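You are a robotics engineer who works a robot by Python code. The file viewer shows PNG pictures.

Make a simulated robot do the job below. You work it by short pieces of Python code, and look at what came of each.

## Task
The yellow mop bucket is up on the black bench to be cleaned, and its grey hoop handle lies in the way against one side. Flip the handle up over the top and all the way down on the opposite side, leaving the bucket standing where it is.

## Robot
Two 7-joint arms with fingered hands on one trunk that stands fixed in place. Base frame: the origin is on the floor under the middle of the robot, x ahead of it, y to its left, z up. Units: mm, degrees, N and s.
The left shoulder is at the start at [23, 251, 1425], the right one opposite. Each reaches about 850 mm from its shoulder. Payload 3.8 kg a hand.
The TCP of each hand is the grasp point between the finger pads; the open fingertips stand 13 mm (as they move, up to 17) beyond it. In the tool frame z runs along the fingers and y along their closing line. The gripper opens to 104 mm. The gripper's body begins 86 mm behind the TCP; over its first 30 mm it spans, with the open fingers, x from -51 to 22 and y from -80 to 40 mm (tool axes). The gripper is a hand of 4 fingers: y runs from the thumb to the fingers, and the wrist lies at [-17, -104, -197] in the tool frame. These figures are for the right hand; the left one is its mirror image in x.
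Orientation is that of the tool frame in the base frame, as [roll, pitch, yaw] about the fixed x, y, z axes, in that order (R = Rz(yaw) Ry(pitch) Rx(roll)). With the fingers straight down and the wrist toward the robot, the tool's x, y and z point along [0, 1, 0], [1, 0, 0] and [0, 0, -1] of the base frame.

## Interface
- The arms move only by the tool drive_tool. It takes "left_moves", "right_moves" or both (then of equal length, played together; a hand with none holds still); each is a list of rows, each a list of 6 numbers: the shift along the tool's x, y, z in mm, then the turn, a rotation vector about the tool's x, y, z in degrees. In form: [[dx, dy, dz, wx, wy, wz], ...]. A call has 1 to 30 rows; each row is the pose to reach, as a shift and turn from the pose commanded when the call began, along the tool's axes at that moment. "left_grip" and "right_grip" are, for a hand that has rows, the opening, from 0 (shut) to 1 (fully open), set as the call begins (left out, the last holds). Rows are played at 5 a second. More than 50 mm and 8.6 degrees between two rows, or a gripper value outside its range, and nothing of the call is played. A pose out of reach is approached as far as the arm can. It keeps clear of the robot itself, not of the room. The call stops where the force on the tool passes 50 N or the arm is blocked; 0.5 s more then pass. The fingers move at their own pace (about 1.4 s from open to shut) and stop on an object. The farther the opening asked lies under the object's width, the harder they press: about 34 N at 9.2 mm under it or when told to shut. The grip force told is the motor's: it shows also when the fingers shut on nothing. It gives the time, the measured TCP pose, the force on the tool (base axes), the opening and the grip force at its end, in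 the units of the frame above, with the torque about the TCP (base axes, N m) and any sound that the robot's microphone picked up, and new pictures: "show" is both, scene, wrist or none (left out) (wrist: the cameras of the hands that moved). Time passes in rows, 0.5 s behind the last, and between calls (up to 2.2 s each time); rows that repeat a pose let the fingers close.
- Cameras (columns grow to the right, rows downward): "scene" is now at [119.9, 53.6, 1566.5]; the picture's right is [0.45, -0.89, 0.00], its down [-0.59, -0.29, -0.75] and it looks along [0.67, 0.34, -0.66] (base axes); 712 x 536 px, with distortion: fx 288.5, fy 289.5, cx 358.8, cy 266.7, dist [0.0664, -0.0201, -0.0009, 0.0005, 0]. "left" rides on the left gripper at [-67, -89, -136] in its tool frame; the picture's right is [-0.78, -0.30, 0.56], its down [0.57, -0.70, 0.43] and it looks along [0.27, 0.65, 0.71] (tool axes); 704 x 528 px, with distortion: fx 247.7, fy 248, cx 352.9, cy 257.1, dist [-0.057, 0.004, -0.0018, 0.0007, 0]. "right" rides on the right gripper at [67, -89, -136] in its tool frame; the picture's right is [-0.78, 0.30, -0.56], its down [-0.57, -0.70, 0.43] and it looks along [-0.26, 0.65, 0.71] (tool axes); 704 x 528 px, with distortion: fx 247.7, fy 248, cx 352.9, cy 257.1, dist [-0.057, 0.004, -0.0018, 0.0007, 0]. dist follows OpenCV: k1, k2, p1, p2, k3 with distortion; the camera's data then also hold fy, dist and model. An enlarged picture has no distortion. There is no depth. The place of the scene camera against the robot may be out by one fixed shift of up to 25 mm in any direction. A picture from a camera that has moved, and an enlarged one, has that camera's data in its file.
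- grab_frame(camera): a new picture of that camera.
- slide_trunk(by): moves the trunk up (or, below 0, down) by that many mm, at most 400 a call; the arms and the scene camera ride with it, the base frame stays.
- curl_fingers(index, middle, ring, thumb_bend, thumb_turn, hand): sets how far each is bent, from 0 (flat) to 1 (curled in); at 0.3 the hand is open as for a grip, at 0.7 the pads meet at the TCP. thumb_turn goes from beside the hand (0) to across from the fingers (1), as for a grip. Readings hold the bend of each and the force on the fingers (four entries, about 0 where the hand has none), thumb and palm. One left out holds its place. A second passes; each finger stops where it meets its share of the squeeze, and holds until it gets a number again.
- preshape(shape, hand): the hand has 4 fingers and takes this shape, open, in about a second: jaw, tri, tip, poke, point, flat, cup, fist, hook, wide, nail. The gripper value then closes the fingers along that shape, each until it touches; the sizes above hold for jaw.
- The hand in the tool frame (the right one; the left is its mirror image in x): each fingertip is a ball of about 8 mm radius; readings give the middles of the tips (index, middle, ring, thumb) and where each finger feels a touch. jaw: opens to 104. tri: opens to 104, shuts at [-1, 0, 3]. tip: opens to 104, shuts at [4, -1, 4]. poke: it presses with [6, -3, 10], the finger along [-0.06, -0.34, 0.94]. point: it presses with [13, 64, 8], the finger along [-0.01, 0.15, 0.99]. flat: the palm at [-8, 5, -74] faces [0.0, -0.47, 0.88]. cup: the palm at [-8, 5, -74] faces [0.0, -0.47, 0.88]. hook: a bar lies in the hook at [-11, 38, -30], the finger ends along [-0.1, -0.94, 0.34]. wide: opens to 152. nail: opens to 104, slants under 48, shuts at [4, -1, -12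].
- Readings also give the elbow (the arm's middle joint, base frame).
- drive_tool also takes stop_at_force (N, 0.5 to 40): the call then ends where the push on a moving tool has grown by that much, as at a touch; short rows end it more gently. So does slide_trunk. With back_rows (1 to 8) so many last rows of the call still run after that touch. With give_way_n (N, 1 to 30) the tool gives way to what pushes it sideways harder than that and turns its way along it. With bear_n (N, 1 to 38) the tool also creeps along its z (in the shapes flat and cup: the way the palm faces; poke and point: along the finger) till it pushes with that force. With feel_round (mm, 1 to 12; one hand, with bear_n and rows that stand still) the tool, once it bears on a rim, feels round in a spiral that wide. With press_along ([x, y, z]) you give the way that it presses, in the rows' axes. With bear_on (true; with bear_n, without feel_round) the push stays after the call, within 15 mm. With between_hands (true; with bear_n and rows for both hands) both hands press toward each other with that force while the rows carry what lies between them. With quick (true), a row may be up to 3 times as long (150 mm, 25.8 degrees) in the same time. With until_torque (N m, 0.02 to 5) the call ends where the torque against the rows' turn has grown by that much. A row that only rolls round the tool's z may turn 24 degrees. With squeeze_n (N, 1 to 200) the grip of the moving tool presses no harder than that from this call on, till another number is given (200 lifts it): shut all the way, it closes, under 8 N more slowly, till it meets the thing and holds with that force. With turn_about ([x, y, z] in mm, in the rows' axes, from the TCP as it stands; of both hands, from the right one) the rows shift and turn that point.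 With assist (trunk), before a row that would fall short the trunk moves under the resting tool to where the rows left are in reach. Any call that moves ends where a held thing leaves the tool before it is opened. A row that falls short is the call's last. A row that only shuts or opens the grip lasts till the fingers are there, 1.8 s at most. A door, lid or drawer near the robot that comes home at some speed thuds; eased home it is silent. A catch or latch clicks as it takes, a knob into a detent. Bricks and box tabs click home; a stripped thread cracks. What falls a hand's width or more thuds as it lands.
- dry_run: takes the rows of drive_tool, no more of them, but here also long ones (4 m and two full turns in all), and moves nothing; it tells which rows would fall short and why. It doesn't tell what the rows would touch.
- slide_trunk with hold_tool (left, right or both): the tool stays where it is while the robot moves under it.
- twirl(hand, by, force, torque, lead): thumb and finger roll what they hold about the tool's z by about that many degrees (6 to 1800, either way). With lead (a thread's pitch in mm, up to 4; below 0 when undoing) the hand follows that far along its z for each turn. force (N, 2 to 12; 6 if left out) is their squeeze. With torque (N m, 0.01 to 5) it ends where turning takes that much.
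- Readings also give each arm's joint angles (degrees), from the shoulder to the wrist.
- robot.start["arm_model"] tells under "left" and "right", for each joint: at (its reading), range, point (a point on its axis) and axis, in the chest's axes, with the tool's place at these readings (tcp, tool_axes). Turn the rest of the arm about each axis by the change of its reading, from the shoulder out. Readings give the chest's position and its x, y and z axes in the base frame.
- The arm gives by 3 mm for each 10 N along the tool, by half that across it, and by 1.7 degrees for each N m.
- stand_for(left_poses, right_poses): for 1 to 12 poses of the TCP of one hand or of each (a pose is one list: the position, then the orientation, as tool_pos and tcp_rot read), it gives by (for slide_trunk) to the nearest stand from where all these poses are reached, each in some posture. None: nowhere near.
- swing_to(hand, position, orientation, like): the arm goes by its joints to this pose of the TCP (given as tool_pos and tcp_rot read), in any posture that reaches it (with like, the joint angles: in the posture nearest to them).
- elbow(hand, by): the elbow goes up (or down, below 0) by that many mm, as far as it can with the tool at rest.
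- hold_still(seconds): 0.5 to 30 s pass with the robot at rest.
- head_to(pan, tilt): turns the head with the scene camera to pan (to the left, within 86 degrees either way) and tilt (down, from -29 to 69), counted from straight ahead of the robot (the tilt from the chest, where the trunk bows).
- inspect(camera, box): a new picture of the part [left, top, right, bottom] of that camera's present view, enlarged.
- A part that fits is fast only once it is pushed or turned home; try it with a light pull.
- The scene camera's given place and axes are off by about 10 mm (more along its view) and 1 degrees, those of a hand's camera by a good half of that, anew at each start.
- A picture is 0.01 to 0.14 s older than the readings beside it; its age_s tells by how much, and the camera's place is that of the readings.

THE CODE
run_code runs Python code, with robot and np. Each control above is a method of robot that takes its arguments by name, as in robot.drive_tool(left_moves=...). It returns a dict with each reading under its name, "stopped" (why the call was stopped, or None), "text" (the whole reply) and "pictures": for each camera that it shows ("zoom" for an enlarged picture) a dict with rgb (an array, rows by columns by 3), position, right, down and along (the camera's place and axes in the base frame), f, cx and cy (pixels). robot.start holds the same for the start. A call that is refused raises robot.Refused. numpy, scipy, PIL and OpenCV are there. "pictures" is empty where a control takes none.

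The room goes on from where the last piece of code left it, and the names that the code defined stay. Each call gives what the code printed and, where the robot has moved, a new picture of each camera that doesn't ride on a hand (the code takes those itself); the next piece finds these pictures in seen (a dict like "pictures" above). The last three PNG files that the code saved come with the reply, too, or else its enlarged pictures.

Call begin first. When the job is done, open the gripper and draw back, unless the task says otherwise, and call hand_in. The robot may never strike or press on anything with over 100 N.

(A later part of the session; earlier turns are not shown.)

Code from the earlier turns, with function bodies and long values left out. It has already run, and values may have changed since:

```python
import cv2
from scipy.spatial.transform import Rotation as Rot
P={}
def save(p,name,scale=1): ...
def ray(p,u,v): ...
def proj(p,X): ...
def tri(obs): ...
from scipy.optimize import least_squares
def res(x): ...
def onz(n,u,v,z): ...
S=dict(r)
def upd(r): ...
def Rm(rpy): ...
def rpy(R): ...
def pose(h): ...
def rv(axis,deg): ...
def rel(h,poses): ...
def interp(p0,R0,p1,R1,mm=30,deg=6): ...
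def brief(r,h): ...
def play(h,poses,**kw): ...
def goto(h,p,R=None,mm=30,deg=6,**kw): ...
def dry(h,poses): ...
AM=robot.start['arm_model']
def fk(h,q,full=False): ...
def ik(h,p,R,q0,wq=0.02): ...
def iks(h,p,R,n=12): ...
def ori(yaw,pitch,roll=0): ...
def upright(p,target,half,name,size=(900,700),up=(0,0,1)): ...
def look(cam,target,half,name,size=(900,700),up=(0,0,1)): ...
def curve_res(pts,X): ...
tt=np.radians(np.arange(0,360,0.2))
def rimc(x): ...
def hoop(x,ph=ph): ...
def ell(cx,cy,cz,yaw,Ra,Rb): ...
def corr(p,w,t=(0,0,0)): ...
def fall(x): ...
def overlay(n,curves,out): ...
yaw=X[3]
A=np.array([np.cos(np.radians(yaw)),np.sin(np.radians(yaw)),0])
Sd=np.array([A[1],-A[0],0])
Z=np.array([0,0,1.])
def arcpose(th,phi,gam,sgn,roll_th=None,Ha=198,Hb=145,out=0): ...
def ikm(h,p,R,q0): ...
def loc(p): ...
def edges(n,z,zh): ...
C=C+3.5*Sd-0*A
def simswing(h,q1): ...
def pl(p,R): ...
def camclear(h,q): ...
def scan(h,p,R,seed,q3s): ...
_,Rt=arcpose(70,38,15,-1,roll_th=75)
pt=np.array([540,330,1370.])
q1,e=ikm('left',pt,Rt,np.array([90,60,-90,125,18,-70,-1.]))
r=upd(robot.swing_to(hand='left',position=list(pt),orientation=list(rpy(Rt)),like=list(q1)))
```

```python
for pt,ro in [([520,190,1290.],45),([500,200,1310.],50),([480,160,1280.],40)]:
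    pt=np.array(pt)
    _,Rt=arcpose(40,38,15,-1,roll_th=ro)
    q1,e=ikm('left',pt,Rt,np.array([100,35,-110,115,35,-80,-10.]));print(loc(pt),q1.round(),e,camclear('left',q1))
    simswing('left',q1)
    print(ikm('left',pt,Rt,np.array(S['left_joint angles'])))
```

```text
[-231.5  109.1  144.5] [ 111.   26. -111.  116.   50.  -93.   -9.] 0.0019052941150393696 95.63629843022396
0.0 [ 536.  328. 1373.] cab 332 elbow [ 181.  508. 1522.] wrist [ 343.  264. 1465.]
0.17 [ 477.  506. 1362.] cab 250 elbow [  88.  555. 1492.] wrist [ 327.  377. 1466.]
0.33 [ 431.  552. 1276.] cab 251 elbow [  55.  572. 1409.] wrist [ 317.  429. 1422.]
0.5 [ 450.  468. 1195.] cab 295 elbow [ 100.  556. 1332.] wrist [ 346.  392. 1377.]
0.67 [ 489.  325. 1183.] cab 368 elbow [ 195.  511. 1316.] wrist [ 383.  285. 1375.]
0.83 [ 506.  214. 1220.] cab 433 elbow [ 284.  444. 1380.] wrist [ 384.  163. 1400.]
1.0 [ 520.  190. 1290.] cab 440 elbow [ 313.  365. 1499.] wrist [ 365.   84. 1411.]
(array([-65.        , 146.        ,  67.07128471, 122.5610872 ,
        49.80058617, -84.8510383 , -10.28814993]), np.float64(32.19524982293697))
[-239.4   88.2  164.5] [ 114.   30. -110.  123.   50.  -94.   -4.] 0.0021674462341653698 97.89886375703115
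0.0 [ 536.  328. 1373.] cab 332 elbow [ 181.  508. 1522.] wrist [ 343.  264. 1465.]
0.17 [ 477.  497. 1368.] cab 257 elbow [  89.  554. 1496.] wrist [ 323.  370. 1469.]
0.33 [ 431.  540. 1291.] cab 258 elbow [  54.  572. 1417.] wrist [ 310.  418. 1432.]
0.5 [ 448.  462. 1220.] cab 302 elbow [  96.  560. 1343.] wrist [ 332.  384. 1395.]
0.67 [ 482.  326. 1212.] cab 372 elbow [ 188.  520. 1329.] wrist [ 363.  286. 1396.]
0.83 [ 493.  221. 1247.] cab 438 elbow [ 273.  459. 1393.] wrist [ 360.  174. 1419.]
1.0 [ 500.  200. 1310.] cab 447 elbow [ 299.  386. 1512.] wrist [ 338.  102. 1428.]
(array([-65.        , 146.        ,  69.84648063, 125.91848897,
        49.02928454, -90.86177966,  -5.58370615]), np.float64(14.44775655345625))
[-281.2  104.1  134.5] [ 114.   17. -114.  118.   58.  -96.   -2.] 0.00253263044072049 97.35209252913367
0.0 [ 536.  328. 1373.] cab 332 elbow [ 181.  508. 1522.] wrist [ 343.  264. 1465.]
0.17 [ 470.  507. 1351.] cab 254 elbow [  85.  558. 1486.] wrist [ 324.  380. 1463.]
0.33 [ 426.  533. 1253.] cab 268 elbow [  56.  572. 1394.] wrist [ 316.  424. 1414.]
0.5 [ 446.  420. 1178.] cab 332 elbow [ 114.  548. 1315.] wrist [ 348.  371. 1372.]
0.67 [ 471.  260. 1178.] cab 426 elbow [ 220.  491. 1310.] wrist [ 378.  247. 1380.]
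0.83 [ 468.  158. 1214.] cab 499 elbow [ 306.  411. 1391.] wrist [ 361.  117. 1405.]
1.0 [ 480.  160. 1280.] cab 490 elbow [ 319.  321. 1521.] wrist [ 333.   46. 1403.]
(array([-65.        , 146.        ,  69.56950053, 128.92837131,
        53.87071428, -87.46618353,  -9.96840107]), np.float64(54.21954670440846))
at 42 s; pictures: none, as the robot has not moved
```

```python
_,Rt=arcpose(120,38,15,-1,roll_th=130)
r=goto('left',[450,500,1400],Rt);print(S['left_elbow'])
_,Rt2=arcpose(120,38,20,-1,roll_th=165)
pt=np.array([380,540,1250.])
dry('left',[(pt,Rt2)])
scan('left',pt,Rt2,[0,50,-10,125,0,0,0],[30,10,-10,-30,-50])
```

```text
t 44.3 stopped None pos [452.5, 500.2, 1398.0] rot [107.2, -47.7, 109.6] F [-0.5, -0.4, -0.3] w 11.4 ff [0.0, 0.0, 0.0, 0.0, 0.1, 0.0] q [-38.9, 62.1, 49.6, 134.2, -2.8, -26.6, 24.3]
   ["left joints allow a turn about the tool's z of: [20.0, -360.0]"]
[-44.3, 549.8, 1294.3]
every row is in reach
left fingertips at the last pose, as now bent (base frame): [[387.0, 532.0, 1260.0], [332.0, 532.0, 1254.0], [317.0, 547.0, 1256.0], [379.0, 544.0, 1237.0]]
[-39.  35.  30. 117.  57.  32. -31.] 0.0 cam 104 elbow [-118.  447. 1192.]
[-57.  63.  21. 116.  85.  65. -46.] 12.8 cam 105 elbow [ -77.  543. 1309.]
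[-50. 109. -21. 116. 114. 114. -38.] 13.8 cam 104 elbow [ 116.  559. 1445.]
[-39. 107. -30. 117. 111. 109. -39.] 0.0 cam 104 elbow [  95.  564. 1451.]
[-12.  99. -50. 117. 105. 100. -42.] 0.0 cam 105 elbow [  50.  573. 1431.]
at 44 s; pictures: scene
```

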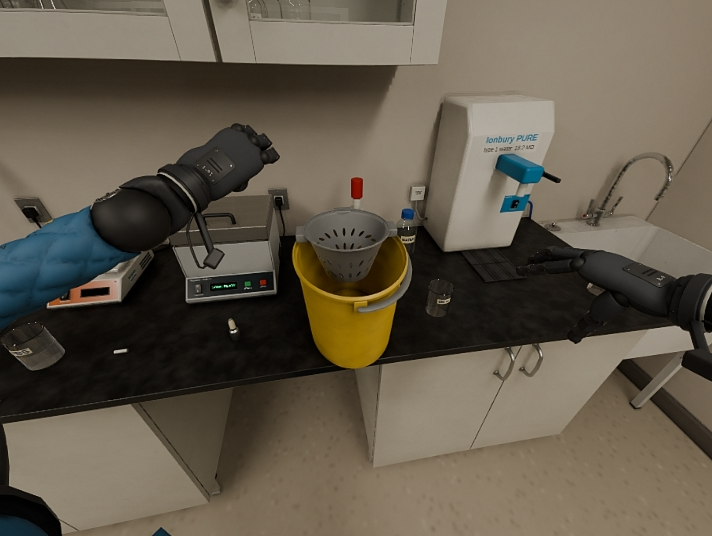

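```python
for gam in [15,22]:
    ps=[arcpose(130,38,gam,-1,roll_th=130,out=90),arcpose(90,38,gam,-1,roll_th=90,out=80),arcpose(60,38,gam,-1,roll_th=60,out=70),arcpose(30,38,gam,-1,roll_th=35,out=60),arcpose(0,38,gam,-1,roll_th=5,out=45)]
    ps+=[arcpose(th,38,gam,-1,roll_th=5+th*170/180,out=4) for th in range(0,181,10)]
    ps+=[arcpose(180,38,gam,-1,roll_th=175,out=50)]
    dry('left',ps)
print([p.round() for p,R in ps[:5]])
```

```text
left hand would fall short: row 1, 2, 3, 4 (row 1: joint 4 at its end (1 is at the shoulder); short by 126.0 mm and 0.0 degrees; another posture of the arm reaches the last pose; with assist the robot looks for a place from which the rows are in reach)
left fingertips at the last pose, as now bent (base frame): [[399.0, 385.0, 1158.0], [345.0, 379.0, 1144.0], [329.0, 392.0, 1143.0], [393.0, 393.0, 1132.0]]
left hand would fall short: row 1, 2, 3, 4 (row 1: joint 4 at its end (1 is at the shoulder); short by 123.0 mm and 4.0 degrees; another posture of the arm reaches the last pose; with assist the robot looks for a place from which the rows are in reach)
left fingertips at the last pose, as now bent (base frame): [[398.0, 384.0, 1157.0], [344.0, 385.0, 1145.0], [329.0, 400.0, 1143.0], [393.0, 393.0, 1132.0]]
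[array([ 389.,  353., 1264.]), array([ 462.,  284., 1293.]), array([ 514.,  237., 1267.]), array([ 550.,  209., 1212.]), array([ 562.,  211., 1146.])]
at 44 s; pictures: scene
```

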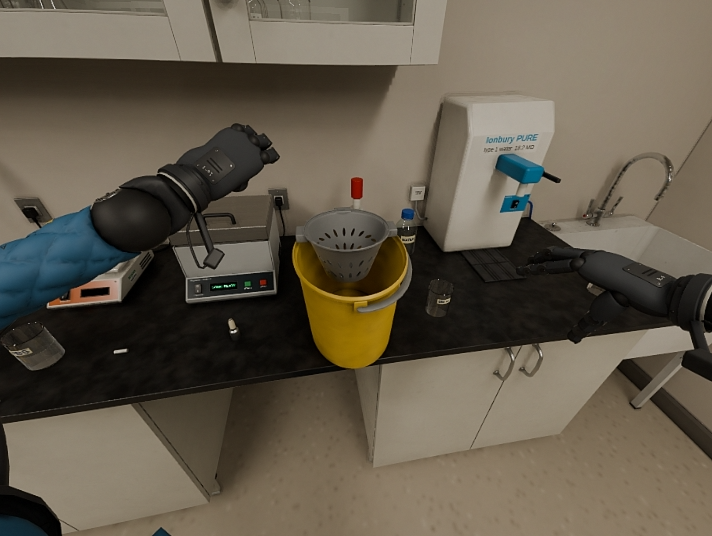

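```python
def cyl(a,rad,th): 
    t=np.radians(th);return C+a*A+rad*(np.cos(t)*Sd+np.sin(t)*Z)
def Rar(ro,gam): return arcpose(0,38,gam,-1,roll_th=ro)[1]
def through(h,wps,mm=25,deg=6,**kw):
    p0,R0=pose(h);ps=[]
    for p,R in wps:
        ps+=interp(p0,R0,np.array(p,float),R,mm,deg);p0,R0=np.array(p,float),R
    while ps:
        r=play(h,ps[:30],**kw);ps=ps[30:]
        if r['stopped']:break
    return r
wps=[(cyl(-110,170,125),Rar(125,18)),(cyl(-110,150,90),Rar(90,18)),(cyl(-140,150,60),Rar(60,18)),(cyl(-170,145,30),Rar(35,18))]
dry('left',wps+[(cyl(-180,130,0),Rar(5,18))])
r=through('left',wps,left_grip=0.3,show='wrist');print(S['left_elbow'],camclear('left',S['left_joint angles']))
save(r['pictures']['left'],'l6')
```

```text
every row is in reach
left fingertips at the last pose, as now bent (base frame): [[567.0, 216.0, 1134.0], [559.0, 164.0, 1153.0], [571.0, 148.0, 1157.0], [572.0, 213.0, 1160.0]]
t 49.9 stopped None pos [576.0, 218.5, 1219.0] rot [-102.3, -32.9, -25.5] F [-0.1, 0.7, -0.1] w 31.6 ff [0.0, 0.0, 0.0, 0.1, 0.0, 0.0] q [63.6, 22.4, -64.5, 98.9, 13.4, -107.7, -52.5]
   ["left joints allow a turn about the tool's z of: [60.0, -200.0]"]
[305.6, 349.4, 1274.6] 49.18586221723131
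at 50 s; pictures: scene, l6.png
```

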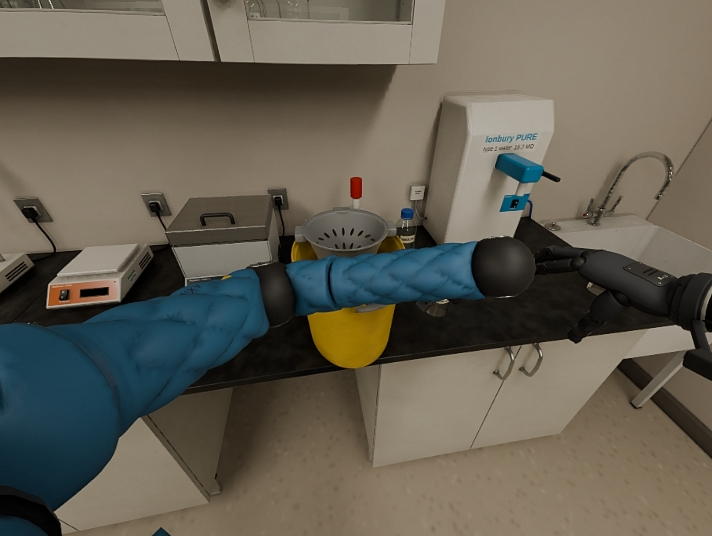

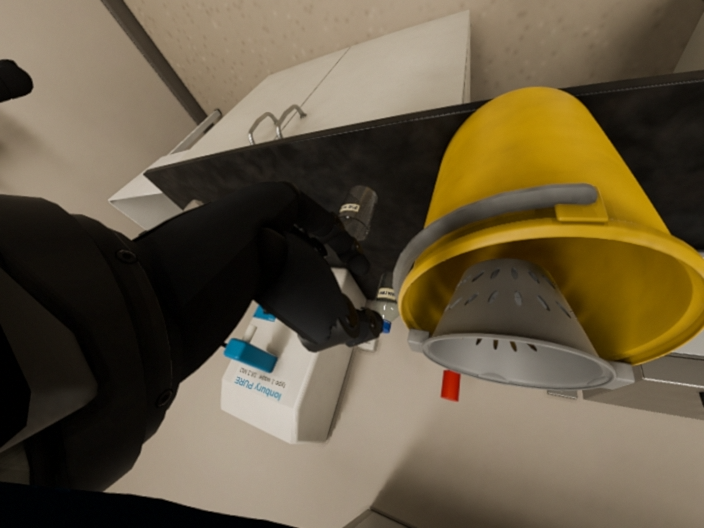

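```python
r=upd(robot.elbow(hand='left',by=170));brief(r,'left');print(S['left_elbow'],camclear('left',S['left_joint angles']))
r=robot.grab_frame(camera='right');save(r['pictures']['right'],'r7')
print(S['right_tool_pos'],S['right_elbow'])
```

```text
t 51.7 stopped None pos [577.6, 219.3, 1218.5] rot [-102.3, -33.0, -25.5] F [0.2, 0.3, 0.7] w 31.6 ff [0.0, 0.0, 0.1, 0.1, 0.0, 0.1] q [94.1, 23.9, -109.0, 97.5, 42.8, -89.8, -22.0]
[329.8, 357.2, 1442.5] 89.61595048352716
[588.8, 17.8, 1231.8] [327.4, -356.9, 1473.1]
at 52 s; pictures: scene, r7.png
```

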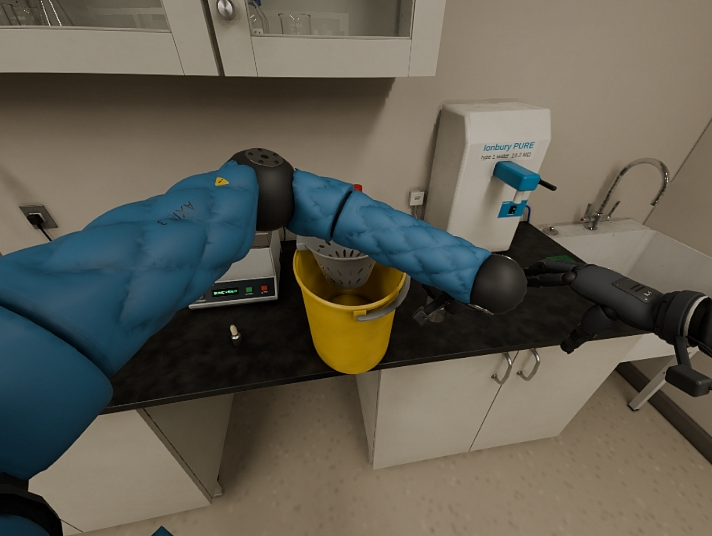

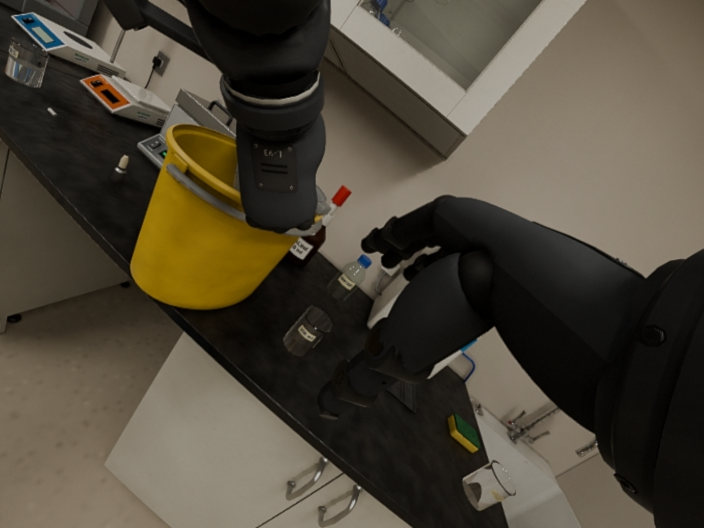

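```python
r=goto('right',[520,-130,1200],ori(55,35))
RA,RB=186.,138.
def off(p):
    a,s_,z=(np.array(p)-C)@np.stack([A,Sd,Z],1)
    E=np.c_[-RA*np.cos(tt),RB*np.sin(tt)];d=np.linalg.norm(E-[a,s_],axis=1);i=d.argmin()
    return dict(off=round(float(d[i]*np.sign((a/RA)**2+(s_/RB)**2-1)),1),phi=round(float(np.degrees(tt[i]))),dz=round(float(z),1))
def tips():
    p,R=pose('left');return [p+R@np.array(t) for t in S['left_fingertips']]
def rep():
    T=tips();print('index',off(T[0]),'thumb',off(T[3]),'cam',round(camclear('left',S['left_joint angles'])))
def rimpt(phi,o,dz):
    f=np.radians(phi);nn=np.array([-np.cos(f)/RA,np.sin(f)/RB]);nn/=np.linalg.norm(nn)
    return C+(-RA*np.cos(f)+o*nn[0])*A+(RB*np.sin(f)+o*nn[1])*Sd+dz*Z
def tip_at(i,w,R): return w-R@np.array(S['left_fingertips'][i]),R
R5=Rar(0,20)
r=through('left',[tip_at(0,rimpt(38,48,25),Rar(15,20)),tip_at(0,rimpt(38,42,-18),R5)],mm=15,deg=4,show='wrist',stop_at_force=4);rep()
save(r['pictures']['left'],'l8')
look('left',rimpt(38,15,0),70,'u8')
look('scene',rimpt(38,15,0),100,'us8')
```

```text
t 54.1 stopped None pos [519.0, -128.2, 1199.2] rot [144.9, 0.3, 145.1] F [0.1, 0.4, 0.1] w 103.9 ff [0.0, 0.0, 0.1, 0.0, 0.0, 0.0] q [85.1, 56.8, -106.3, 107.4, 16.9, 2.4, 62.4]
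   ["right joints allow a turn about the tool's z of: [170.0, -280.0]"]
t 58.3 stopped None pos [571.2, 216.3, 1148.8] rot [-90.2, 0.1, -27.5] F [-0.4, 0.2, 0.2] w 31.6 ff [0.1, 0.1, 0.1, 0.0, 0.1, 0.0] q [85.3, 6.4, -116.1, 69.1, 53.7, -98.0, -47.3]
   ["left joints allow a turn about the tool's z of: [40.0, -180.0]"]
index {'off': 41.2, 'phi': 38, 'dz': -18.5} thumb {'off': 46.3, 'phi': 40, 'dz': 27.8} cam 60
at 58 s; pictures: scene, l8.png, u8.png, us8.png
```

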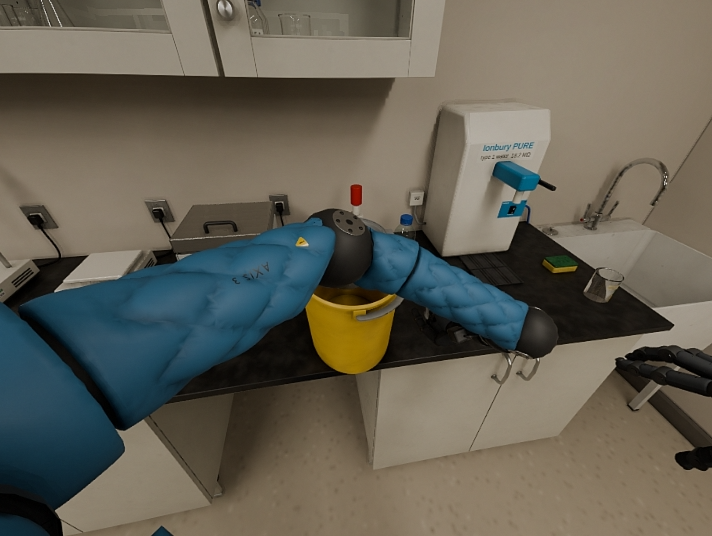

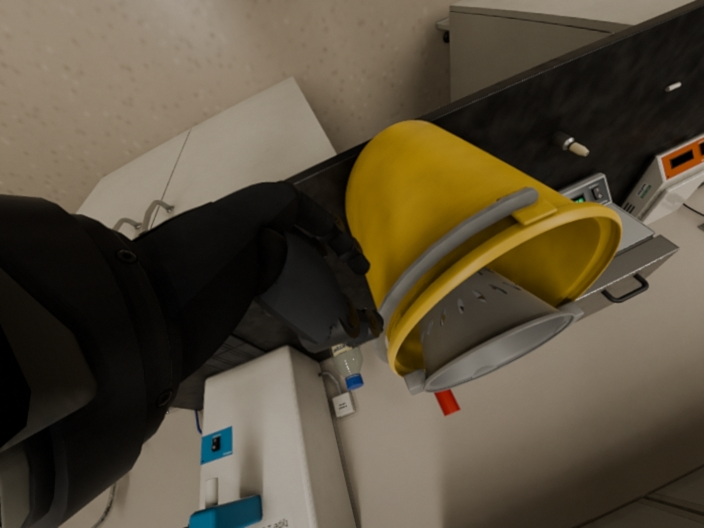

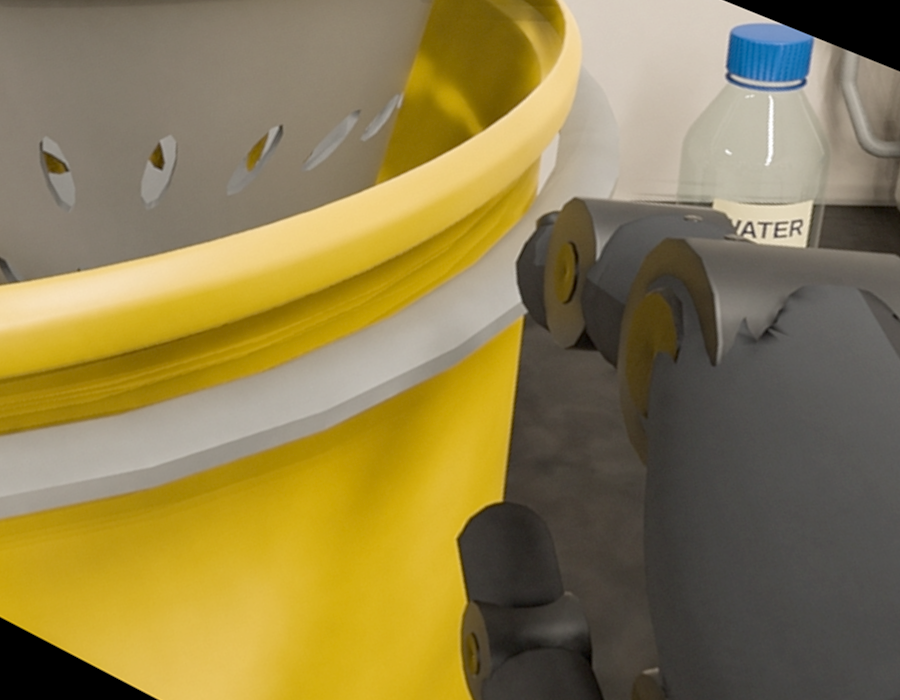

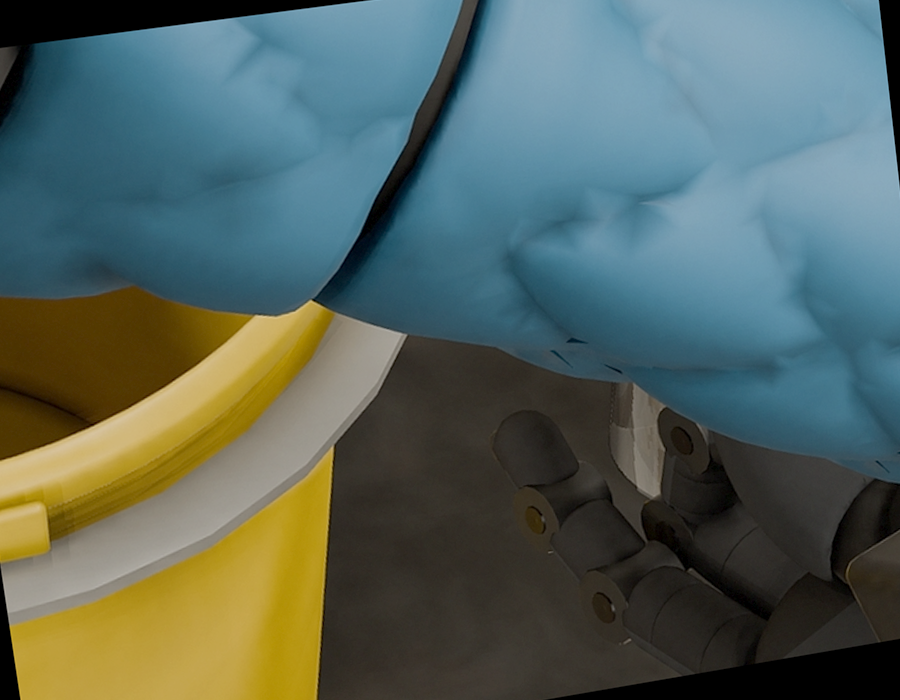

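```python
r=upd(robot.elbow(hand='left',by=90));brief(r,'left');print(S['left_elbow']);rep()
look('left',rimpt(28,5,0),110,'u9')
def ball(p,c,r=8):
    v=c-p['position'];v/=np.linalg.norm(v);e1=np.cross(v,Z);e1/=np.linalg.norm(e1);e2=np.cross(v,e1);t=np.linspace(0,2*np.pi,40)
    return c+r*(np.outer(np.cos(t),e1)+np.outer(np.sin(t),e2))
def ov(n,th=None):
    T=tips()
    cs=[(np.array([rimpt(f,0,16.5) for f in np.arange(-180,180,1.)]),(255,0,0)),(ball(P[n],T[0]),(0,255,0)),(ball(P[n],T[3]),(0,255,0))]
    if th is not None: cs.append((hoop([*C,yaw,201,148,th])[::5],(0,0,255)))
    overlay(n,cs,'o_'+n)
ov('u9',-2)
```

```text
t 59.8 stopped None pos [572.5, 216.8, 1148.7] rot [-89.8, 0.1, -27.5] F [-0.8, 0.2, 0.6] w 31.6 ff [0.0, 0.0, 0.1, 0.0, 0.0, 0.0] q [97.7, -6.3, -145.7, 67.4, 81.1, -79.2, -39.7]
   ['left hand out of reach, approached as far as the arm can: row 1']
[341.4, 197.2, 1451.3]
index {'off': 40.5, 'phi': 38, 'dz': -18.6} thumb {'off': 46.0, 'phi': 40, 'dz': 27.7} cam 83
at 60 s; pictures: scene, u9.png, o_u9.png
```

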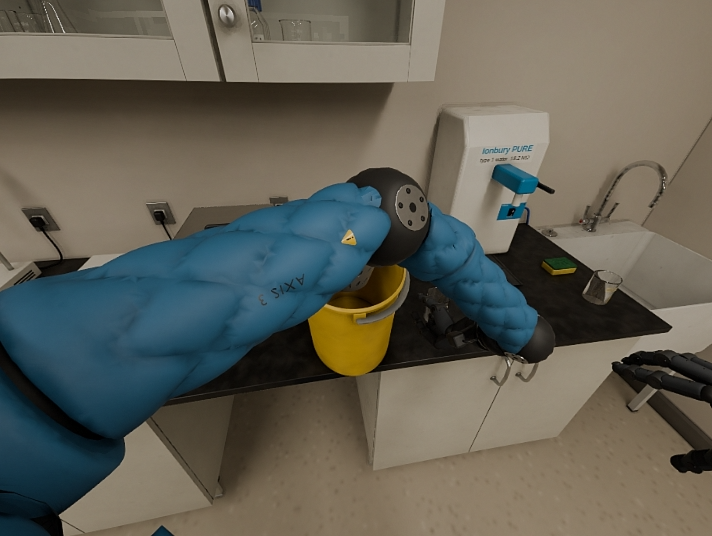

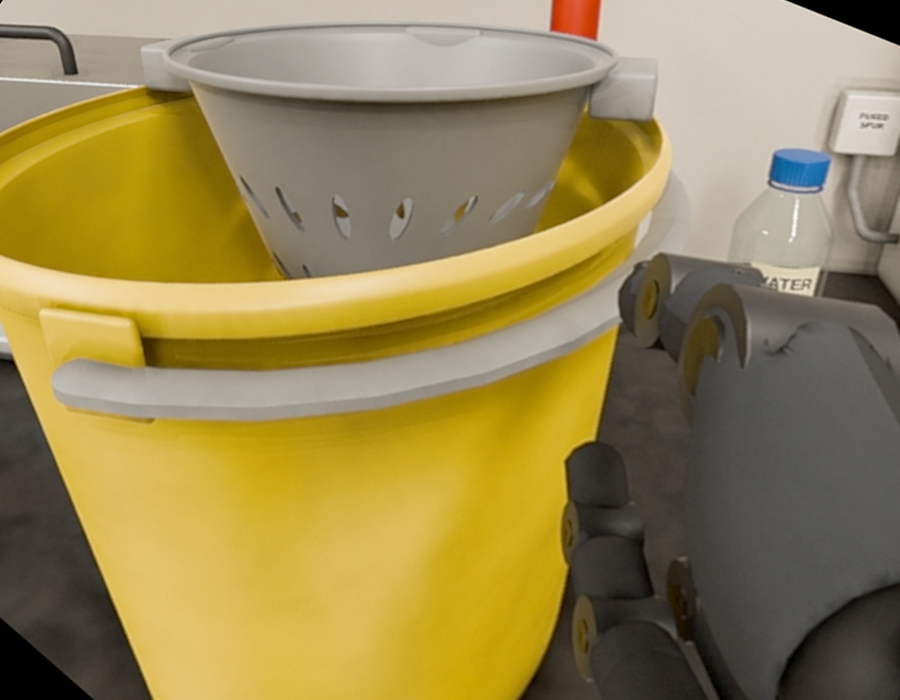

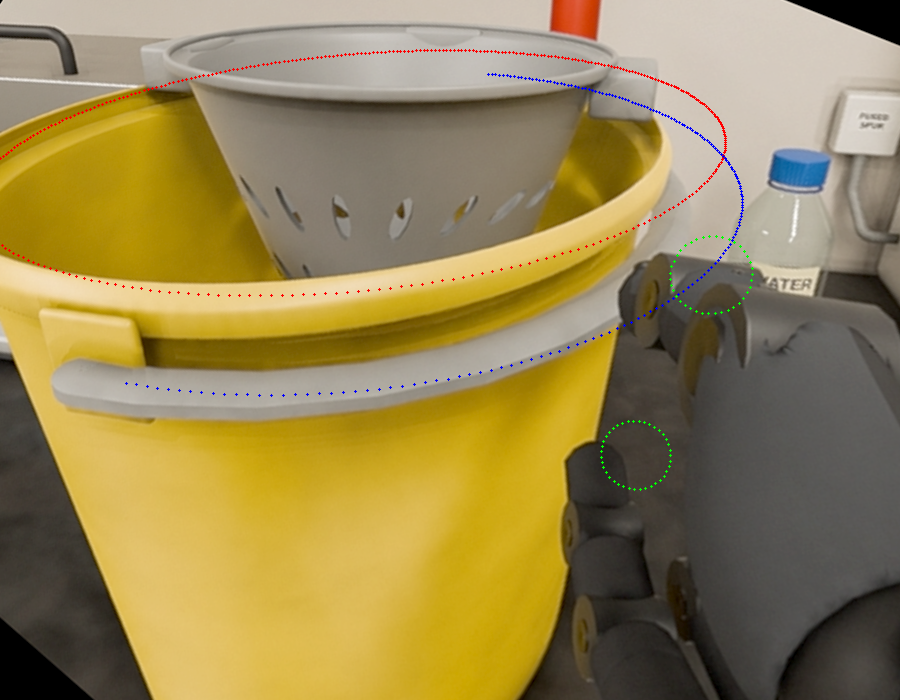

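```python
r=robot.grab_frame(camera='left');P['l9']=r['pictures']['left']
print({k:v for k,v in P['l9'].items() if k!='rgb'}, P['u9']['f'])
p,R=pose('left');print(R.T@(P['l9']['position']-p),R.T@P['l9']['along'],R.T@P['l9']['right'])
upright(P['l9'],rimpt(28,5,0),110,'u9b');ov('u9b',-2)
z=robot.inspect(camera='left',box=[300,220,440,360])['pictures']['zoom'];P['z9']=z;ov('z9',-2)
print({k:v for k,v in z.items() if k!='rgb'})
```

```text
{'position': array([ 449.4,  127. , 1238. ]), 'right': array([-0.4311,  0.8508,  0.3003]), 'down': array([0.705 , 0.1098, 0.7006]), 'along': array([ 0.5632,  0.5138, -0.6472]), 'f': 247.7, 'cx': 352.9, 'cy': 257.1, 'fy': 248.0, 'dist': array([-0.057 ,  0.004 , -0.0018,  0.0007,  0.    ]), 'model': 'radial', 'age_s': 0.02} 765.9609973932845
[ -67.88176277  -89.6575724  -136.18269345] [0.26344724 0.64923586 0.71354108] [-0.77576903 -0.29700523  0.55664912]
{'position': array([ 449.4,  127. , 1238. ]), 'right': array([-0.4311,  0.8508,  0.3003]), 'down': array([0.705 , 0.1098, 0.7006]), 'along': array([ 0.5632,  0.5138, -0.6472]), 'f': 915.1, 'cx': 287.5, 'cy': 137.5, 'age_s': 0.02}
at 60 s; pictures: u9b.png, o_u9b.png, o_z9.png
```

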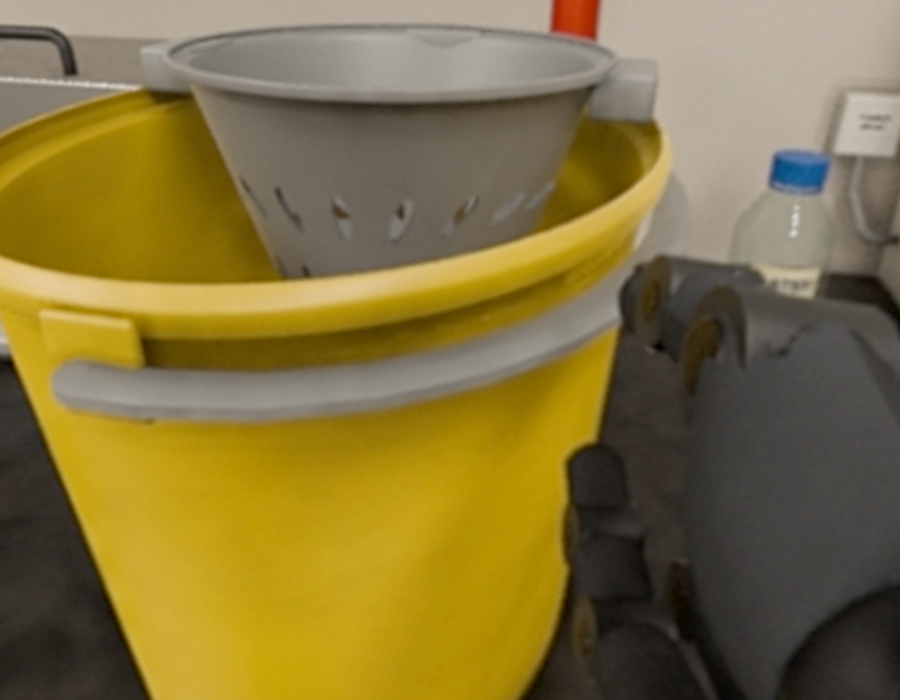

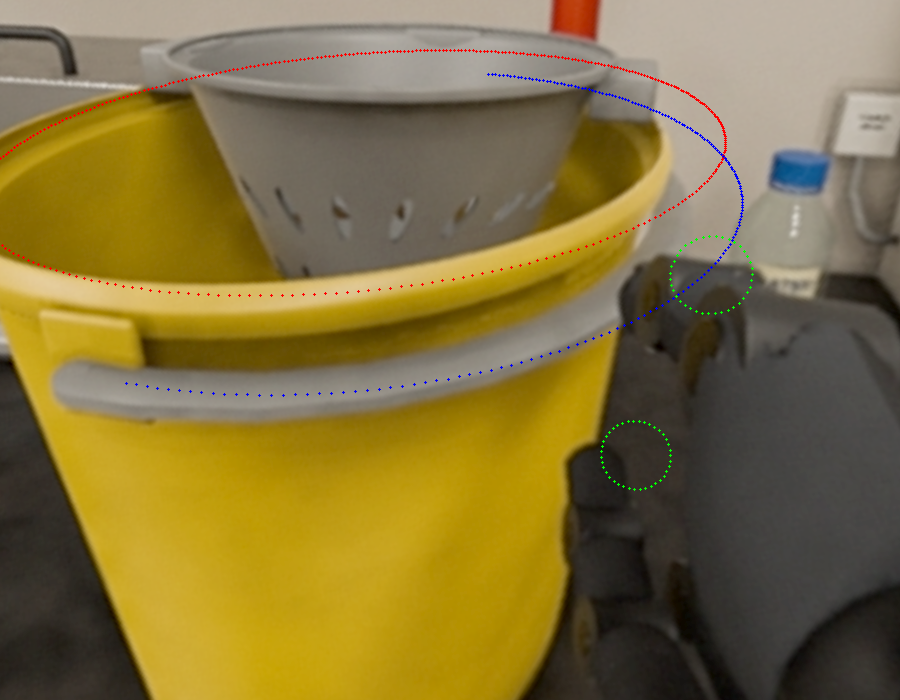

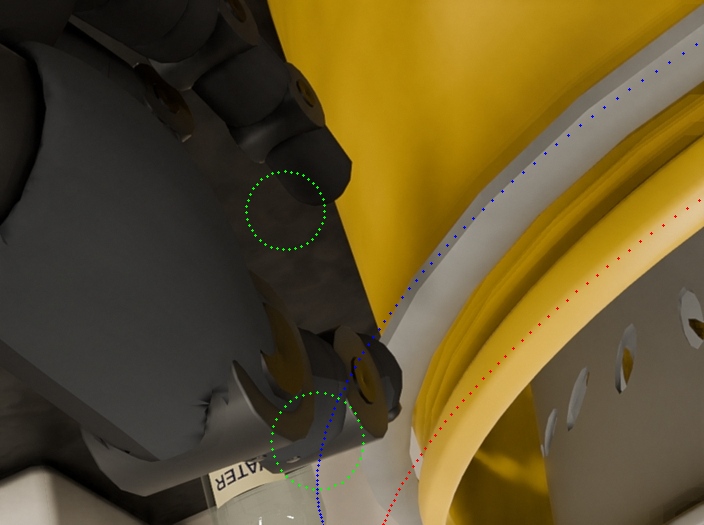

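```python
RAW={'u2':'r2','u3':'r3','u4':'l4','u8':'l8','u9':'l9'}
def side(n):
    m=RAW.get(n,n)
    return 0 if (m.startswith('l') or m in('zl0','z9')) else 1
def basis(p): return np.stack([p['right'],p['down'],p['along']],1)
def corrected(p,raw,c):
    B=basis(raw);Q=B@Rot.from_rotvec(np.radians(c[:3])).as_matrix()@np.linalg.inv(B)
    q=dict(p);q['right'],q['down'],q['along']=(Q@basis(p)).T;q['position']=p['position']+B@c[3:6];return q
F={'TL':[('u2',382,325),('u3',172,367),('zr1',165,333),('zr0',385,402),('u4',330,722),('u9',41,311),('l6',608,221)],
'TR':[('u2',449,325),('u3',212,377),('zr1',204,360),('zr0',425,403),('u4',393,723),('u9',134,320),('l6',557,221)],
'cap':[('u2',745,319),('zr1',681,283),('zr0',606,139),('zl0',103,49),('u9',800,156),('r3',384,279)],
'stop':[('u2',148,498),('zr0',51,198),('u4',44,219)],
'red':[('u2',545,173),('zr1',638,102),('right0',173,26),('l6',450,400),('l8',452,412)],
'sponge':[('left0',452,96),('right0',357,182),('l4',414,55),('r7',464,431),('l5',458,111)],
'bench':[('left0',541,60),('l4',526,6),('l5',549,72),('l6',144,172),('r1',475,466.5),('r2',479,422.5)],
'cab':[('left0',287,57),('l4',107,8),('l5',281,64),('r1',546.5,82),('r2',424.5,109),('r3',501,137),('r7',467,136)],
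'spur':[('zr0',643,97),('u2',790,298),('u9',874,123),('l4',264,155),('left0',335,166)]}
P0={k:dict(v) for k,v in P.items()}
T=tips();fix=[('z9',311,166,T[0]),('z9',362,381,T[3])]
names=list(F);x0=np.r_[np.zeros(12),np.concatenate([tri(F[k])[0] for k in names])]
def cp(n,x): return corrected(P0[n],P0[RAW.get(n,n)],x[6*side(n):6*side(n)+6])
def ba(x):
    o=[]
    for i,k in enumerate(names):
        for n,u,v in F[k]:
            q=cp(n,x);o+=list((proj(q,x[12+3*i:15+3*i])[0]-[u,v])/q['f']*250)
    for n,u,v,w in fix:
        q=cp(n,x);o+=list((proj(q,w)[0]-[u,v])/q['f']*250*0.7)
    return np.r_[o,x[:12]/np.array([1,1,1,5,5,5]*2)]
s=least_squares(ba,x0,loss='soft_l1');CAL=s.x[:12];print(CAL.round(2),np.sqrt(np.mean(s.fun**2)),np.abs(s.fun).max(),s.fun[-16:-12].round(1))
for i,k in enumerate(names):print(k,s.x[12+3*i:15+3*i].round(1),loc(s.x[12+3*i:15+3*i]))
for n in P0:
    if n in('z0','s0','z1','s1','s2','u5','us8','u9b'):continue
    P[n]=cp(n,CAL)
ov('u9',-2);ov('u4',-2);ov('u2',-2)
```

```text
[-0.9  -0.06 -0.56 -6.48  6.   -8.38  0.51 -0.13  0.15 -2.83  0.63 -3.28] 0.7516956169809047 2.4524283905178192 [ 1.  -0.2 -2.5 -0.7]
TL [ 462.4  313.1 1161.2] [-190.7  -20.6   15.7]
TR [ 480.1  294.9 1161.8] [-190.     4.8   16.3]
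cap [1064.4  499.6 1075.6] [379.1 248.7 -69.9]
stop [550.2 743.1 952.9] [ 164.5 -278.3 -192.6]
red [ 913.3  632.1 1214.3] [357.2  48.9  68.8]
sponge [1340.1  -34.6  922.3] [ 221.3  828.8 -223.2]
bench [1212.  -356.   888.8] [ -90.4  979.2 -256.7]
cab [ 959.1  420.7 1524.2] [248.1 235.8 378.7]
spur [1261.9  549.6 1073.9] [558.4 345.3 -71.6]
at 60 s; pictures: o_u9.png, o_u4.png, o_u2.png
```

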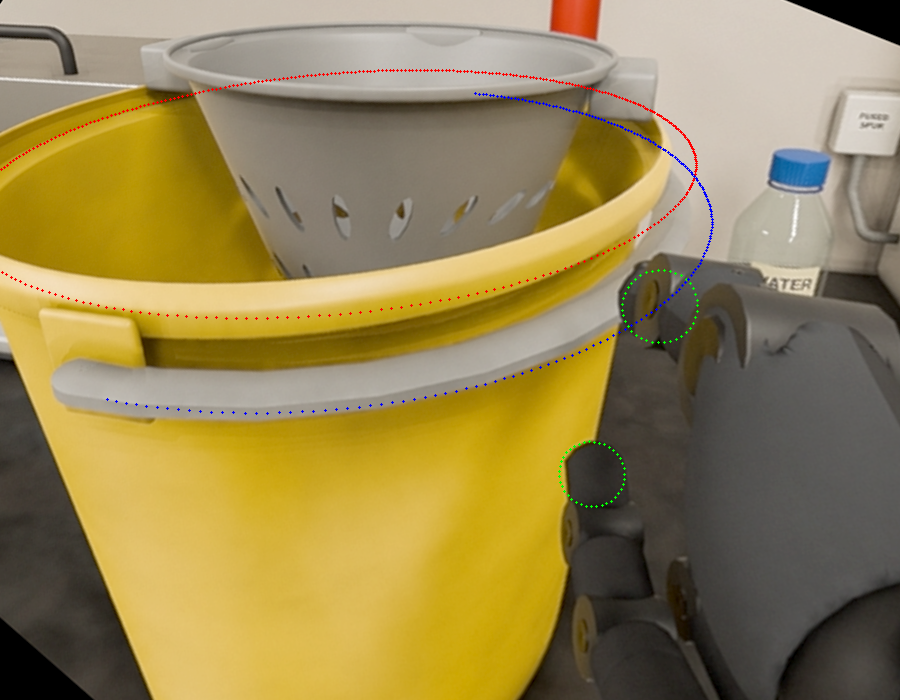

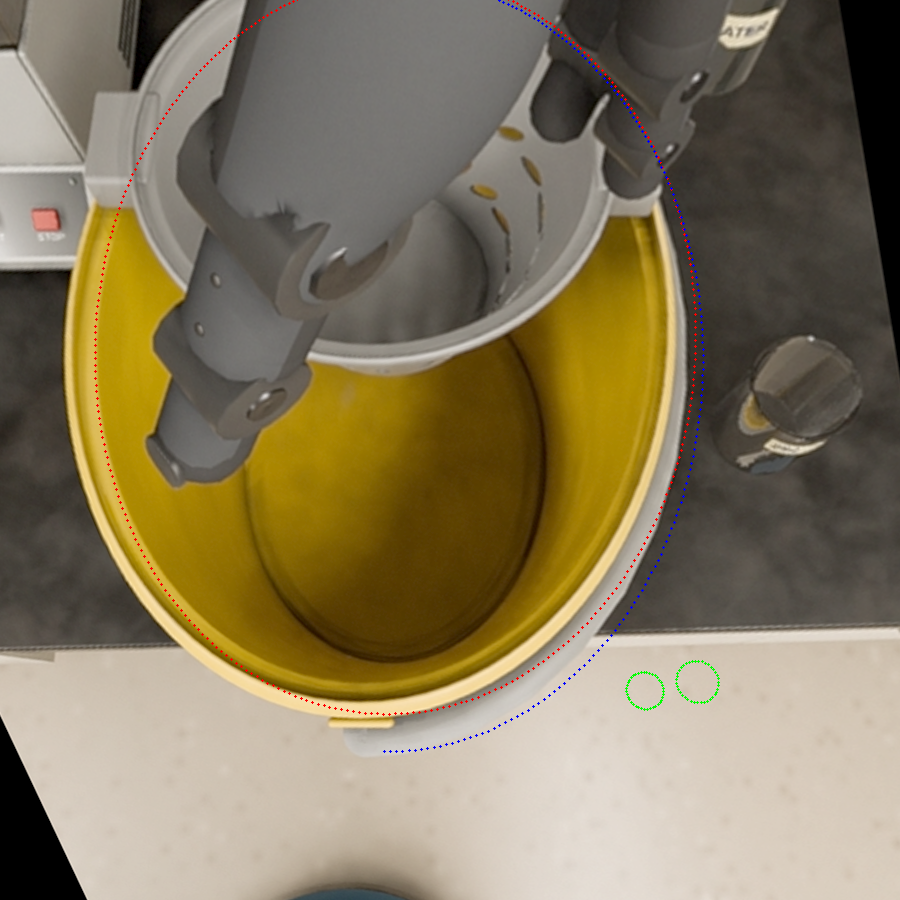

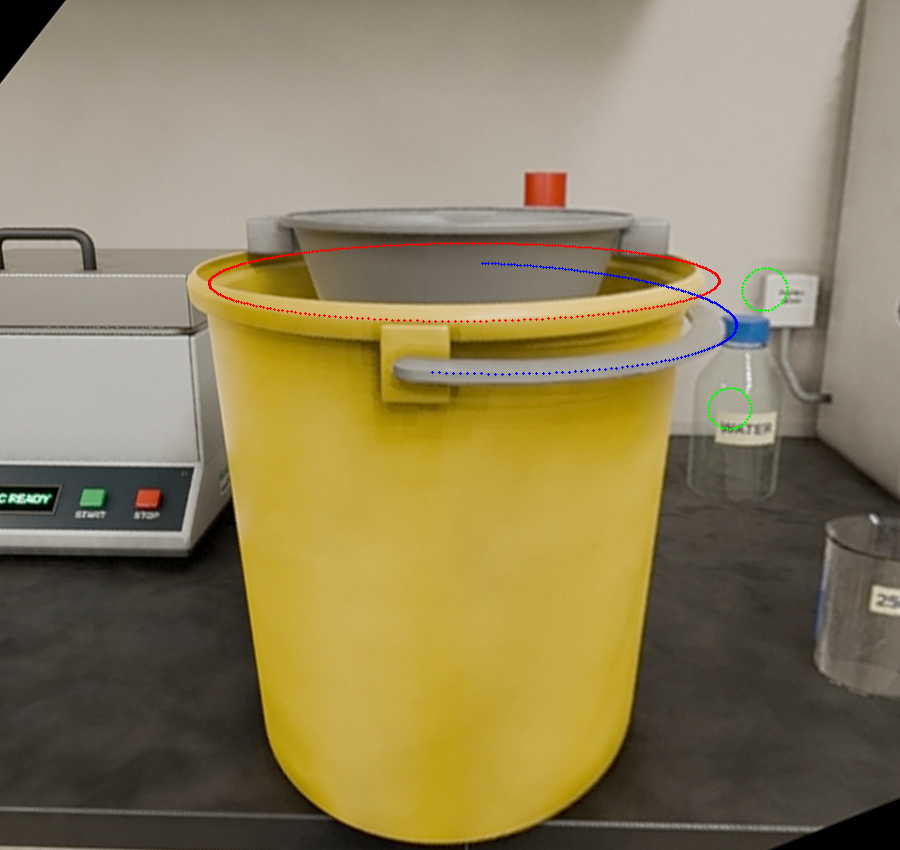

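```python
p=P['u4'];img=cv2.GaussianBlur(p['rgb'],(3,3),0).astype(np.float32)
E=[]
for phi in range(-100,101,5):
    o=np.arange(-30,30,0.25);pts=np.array([rimpt(phi,k,17.5) for k in o]);uv=proj(p,pts).astype(np.float32)
    c=cv2.remap(img,uv[None,:,0],uv[None,:,1],cv2.INTER_LINEAR)[0];yel=(c[:,0]-c[:,2])>45
    if abs(phi+4)>12 and yel.any(): E.append(pts[np.where(yel)[0].max()])
E=np.array(E)
def fe(x):
    Q=ell(x[0],x[1],1163,x[2],x[3],x[4])[:,:2]
    d=[np.linalg.norm(Q-e[:2],axis=1).min() for e in E]
    a=np.array([np.cos(np.radians(x[2])),np.sin(np.radians(x[2]))])
    return np.r_[d,2*(np.array([471.25,304])-x[:2])@[a[1],-a[0]]]
s=least_squares(fe,[608,437,43,186,140]);print(s.x.round(1),s.fun.round(1));XE=s.x
print('end',tri([('u2',398,369),('u3',166,415),('zr1',165,364),('zr0',395,416),('u9',62,383),('u4',348,742)]))
yaw=XE[2];RA,RB=XE[3],XE[4];C=np.array([XE[0],XE[1],1145.5])
A=np.array([np.cos(np.radians(yaw)),np.sin(np.radians(yaw)),0]);Sd=np.array([A[1],-A[0],0])
for u,v in[(400,753),(450,742),(500,718),(545,686),(590,645),(627,595),(655,535),(675,470),(686,400)]:print(off(onz('u4',u,v,1145.5)))
def ov(n,th=None,dz=17.5):
    T=tips()
    cs=[(np.array([rimpt(f,0,dz) for f in np.arange(-180,180,1.)]),(255,0,0)),(ball(P[n],T[0]),(0,255,0)),(ball(P[n],T[3]),(0,255,0))]
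    if th is not None: cs.append((hoop([*C,yaw,RA+16,RB+10,th])[::5],(0,0,255)))
    overlay(n,cs,'o_'+n)
ov('u9',0);ov('u3',0);ov('u2',0);rep()
```

```text
[613.2 438.8  43.6 192.7 143.9] [11.6  4.2  2.7  2.4  1.8  1.4  1.   0.8  0.6  0.4  0.2  0.5  0.7  0.7
  0.7  0.9  1.   0.5  0.2  0.2  0.5  0.7  0.9  1.3  1.7  2.   2.1  2.5
  2.6  2.9 34.8  3.2  3.6  3.8  4.   4.5 -0.8]
end (array([ 461.8,  304. , 1145.5]), [1.2, 1.5, 1.1, 2.3, 0.7, 0.7])
{'off': 15.5, 'phi': 5, 'dz': 0.0}
{'off': 15.4, 'phi': 12, 'dz': 0.0}
{'off': 14.2, 'phi': 20, 'dz': 0.0}
{'off': 13.1, 'phi': 28, 'dz': 0.0}
{'off': 13.2, 'phi': 37, 'dz': 0.0}
{'off': 12.5, 'phi': 46, 'dz': 0.0}
{'off': 10.5, 'phi': 55, 'dz': 0.0}
{'off': 9.0, 'phi': 65, 'dz': 0.0}
{'off': 7.6, 'phi': 75, 'dz': 0.0}
index {'off': 45.3, 'phi': 38, 'dz': -18.6} thumb {'off': 51.0, 'phi': 41, 'dz': 27.7} cam 83
at 60 s; pictures: o_u9.png, o_u3.png, o_u2.png
```

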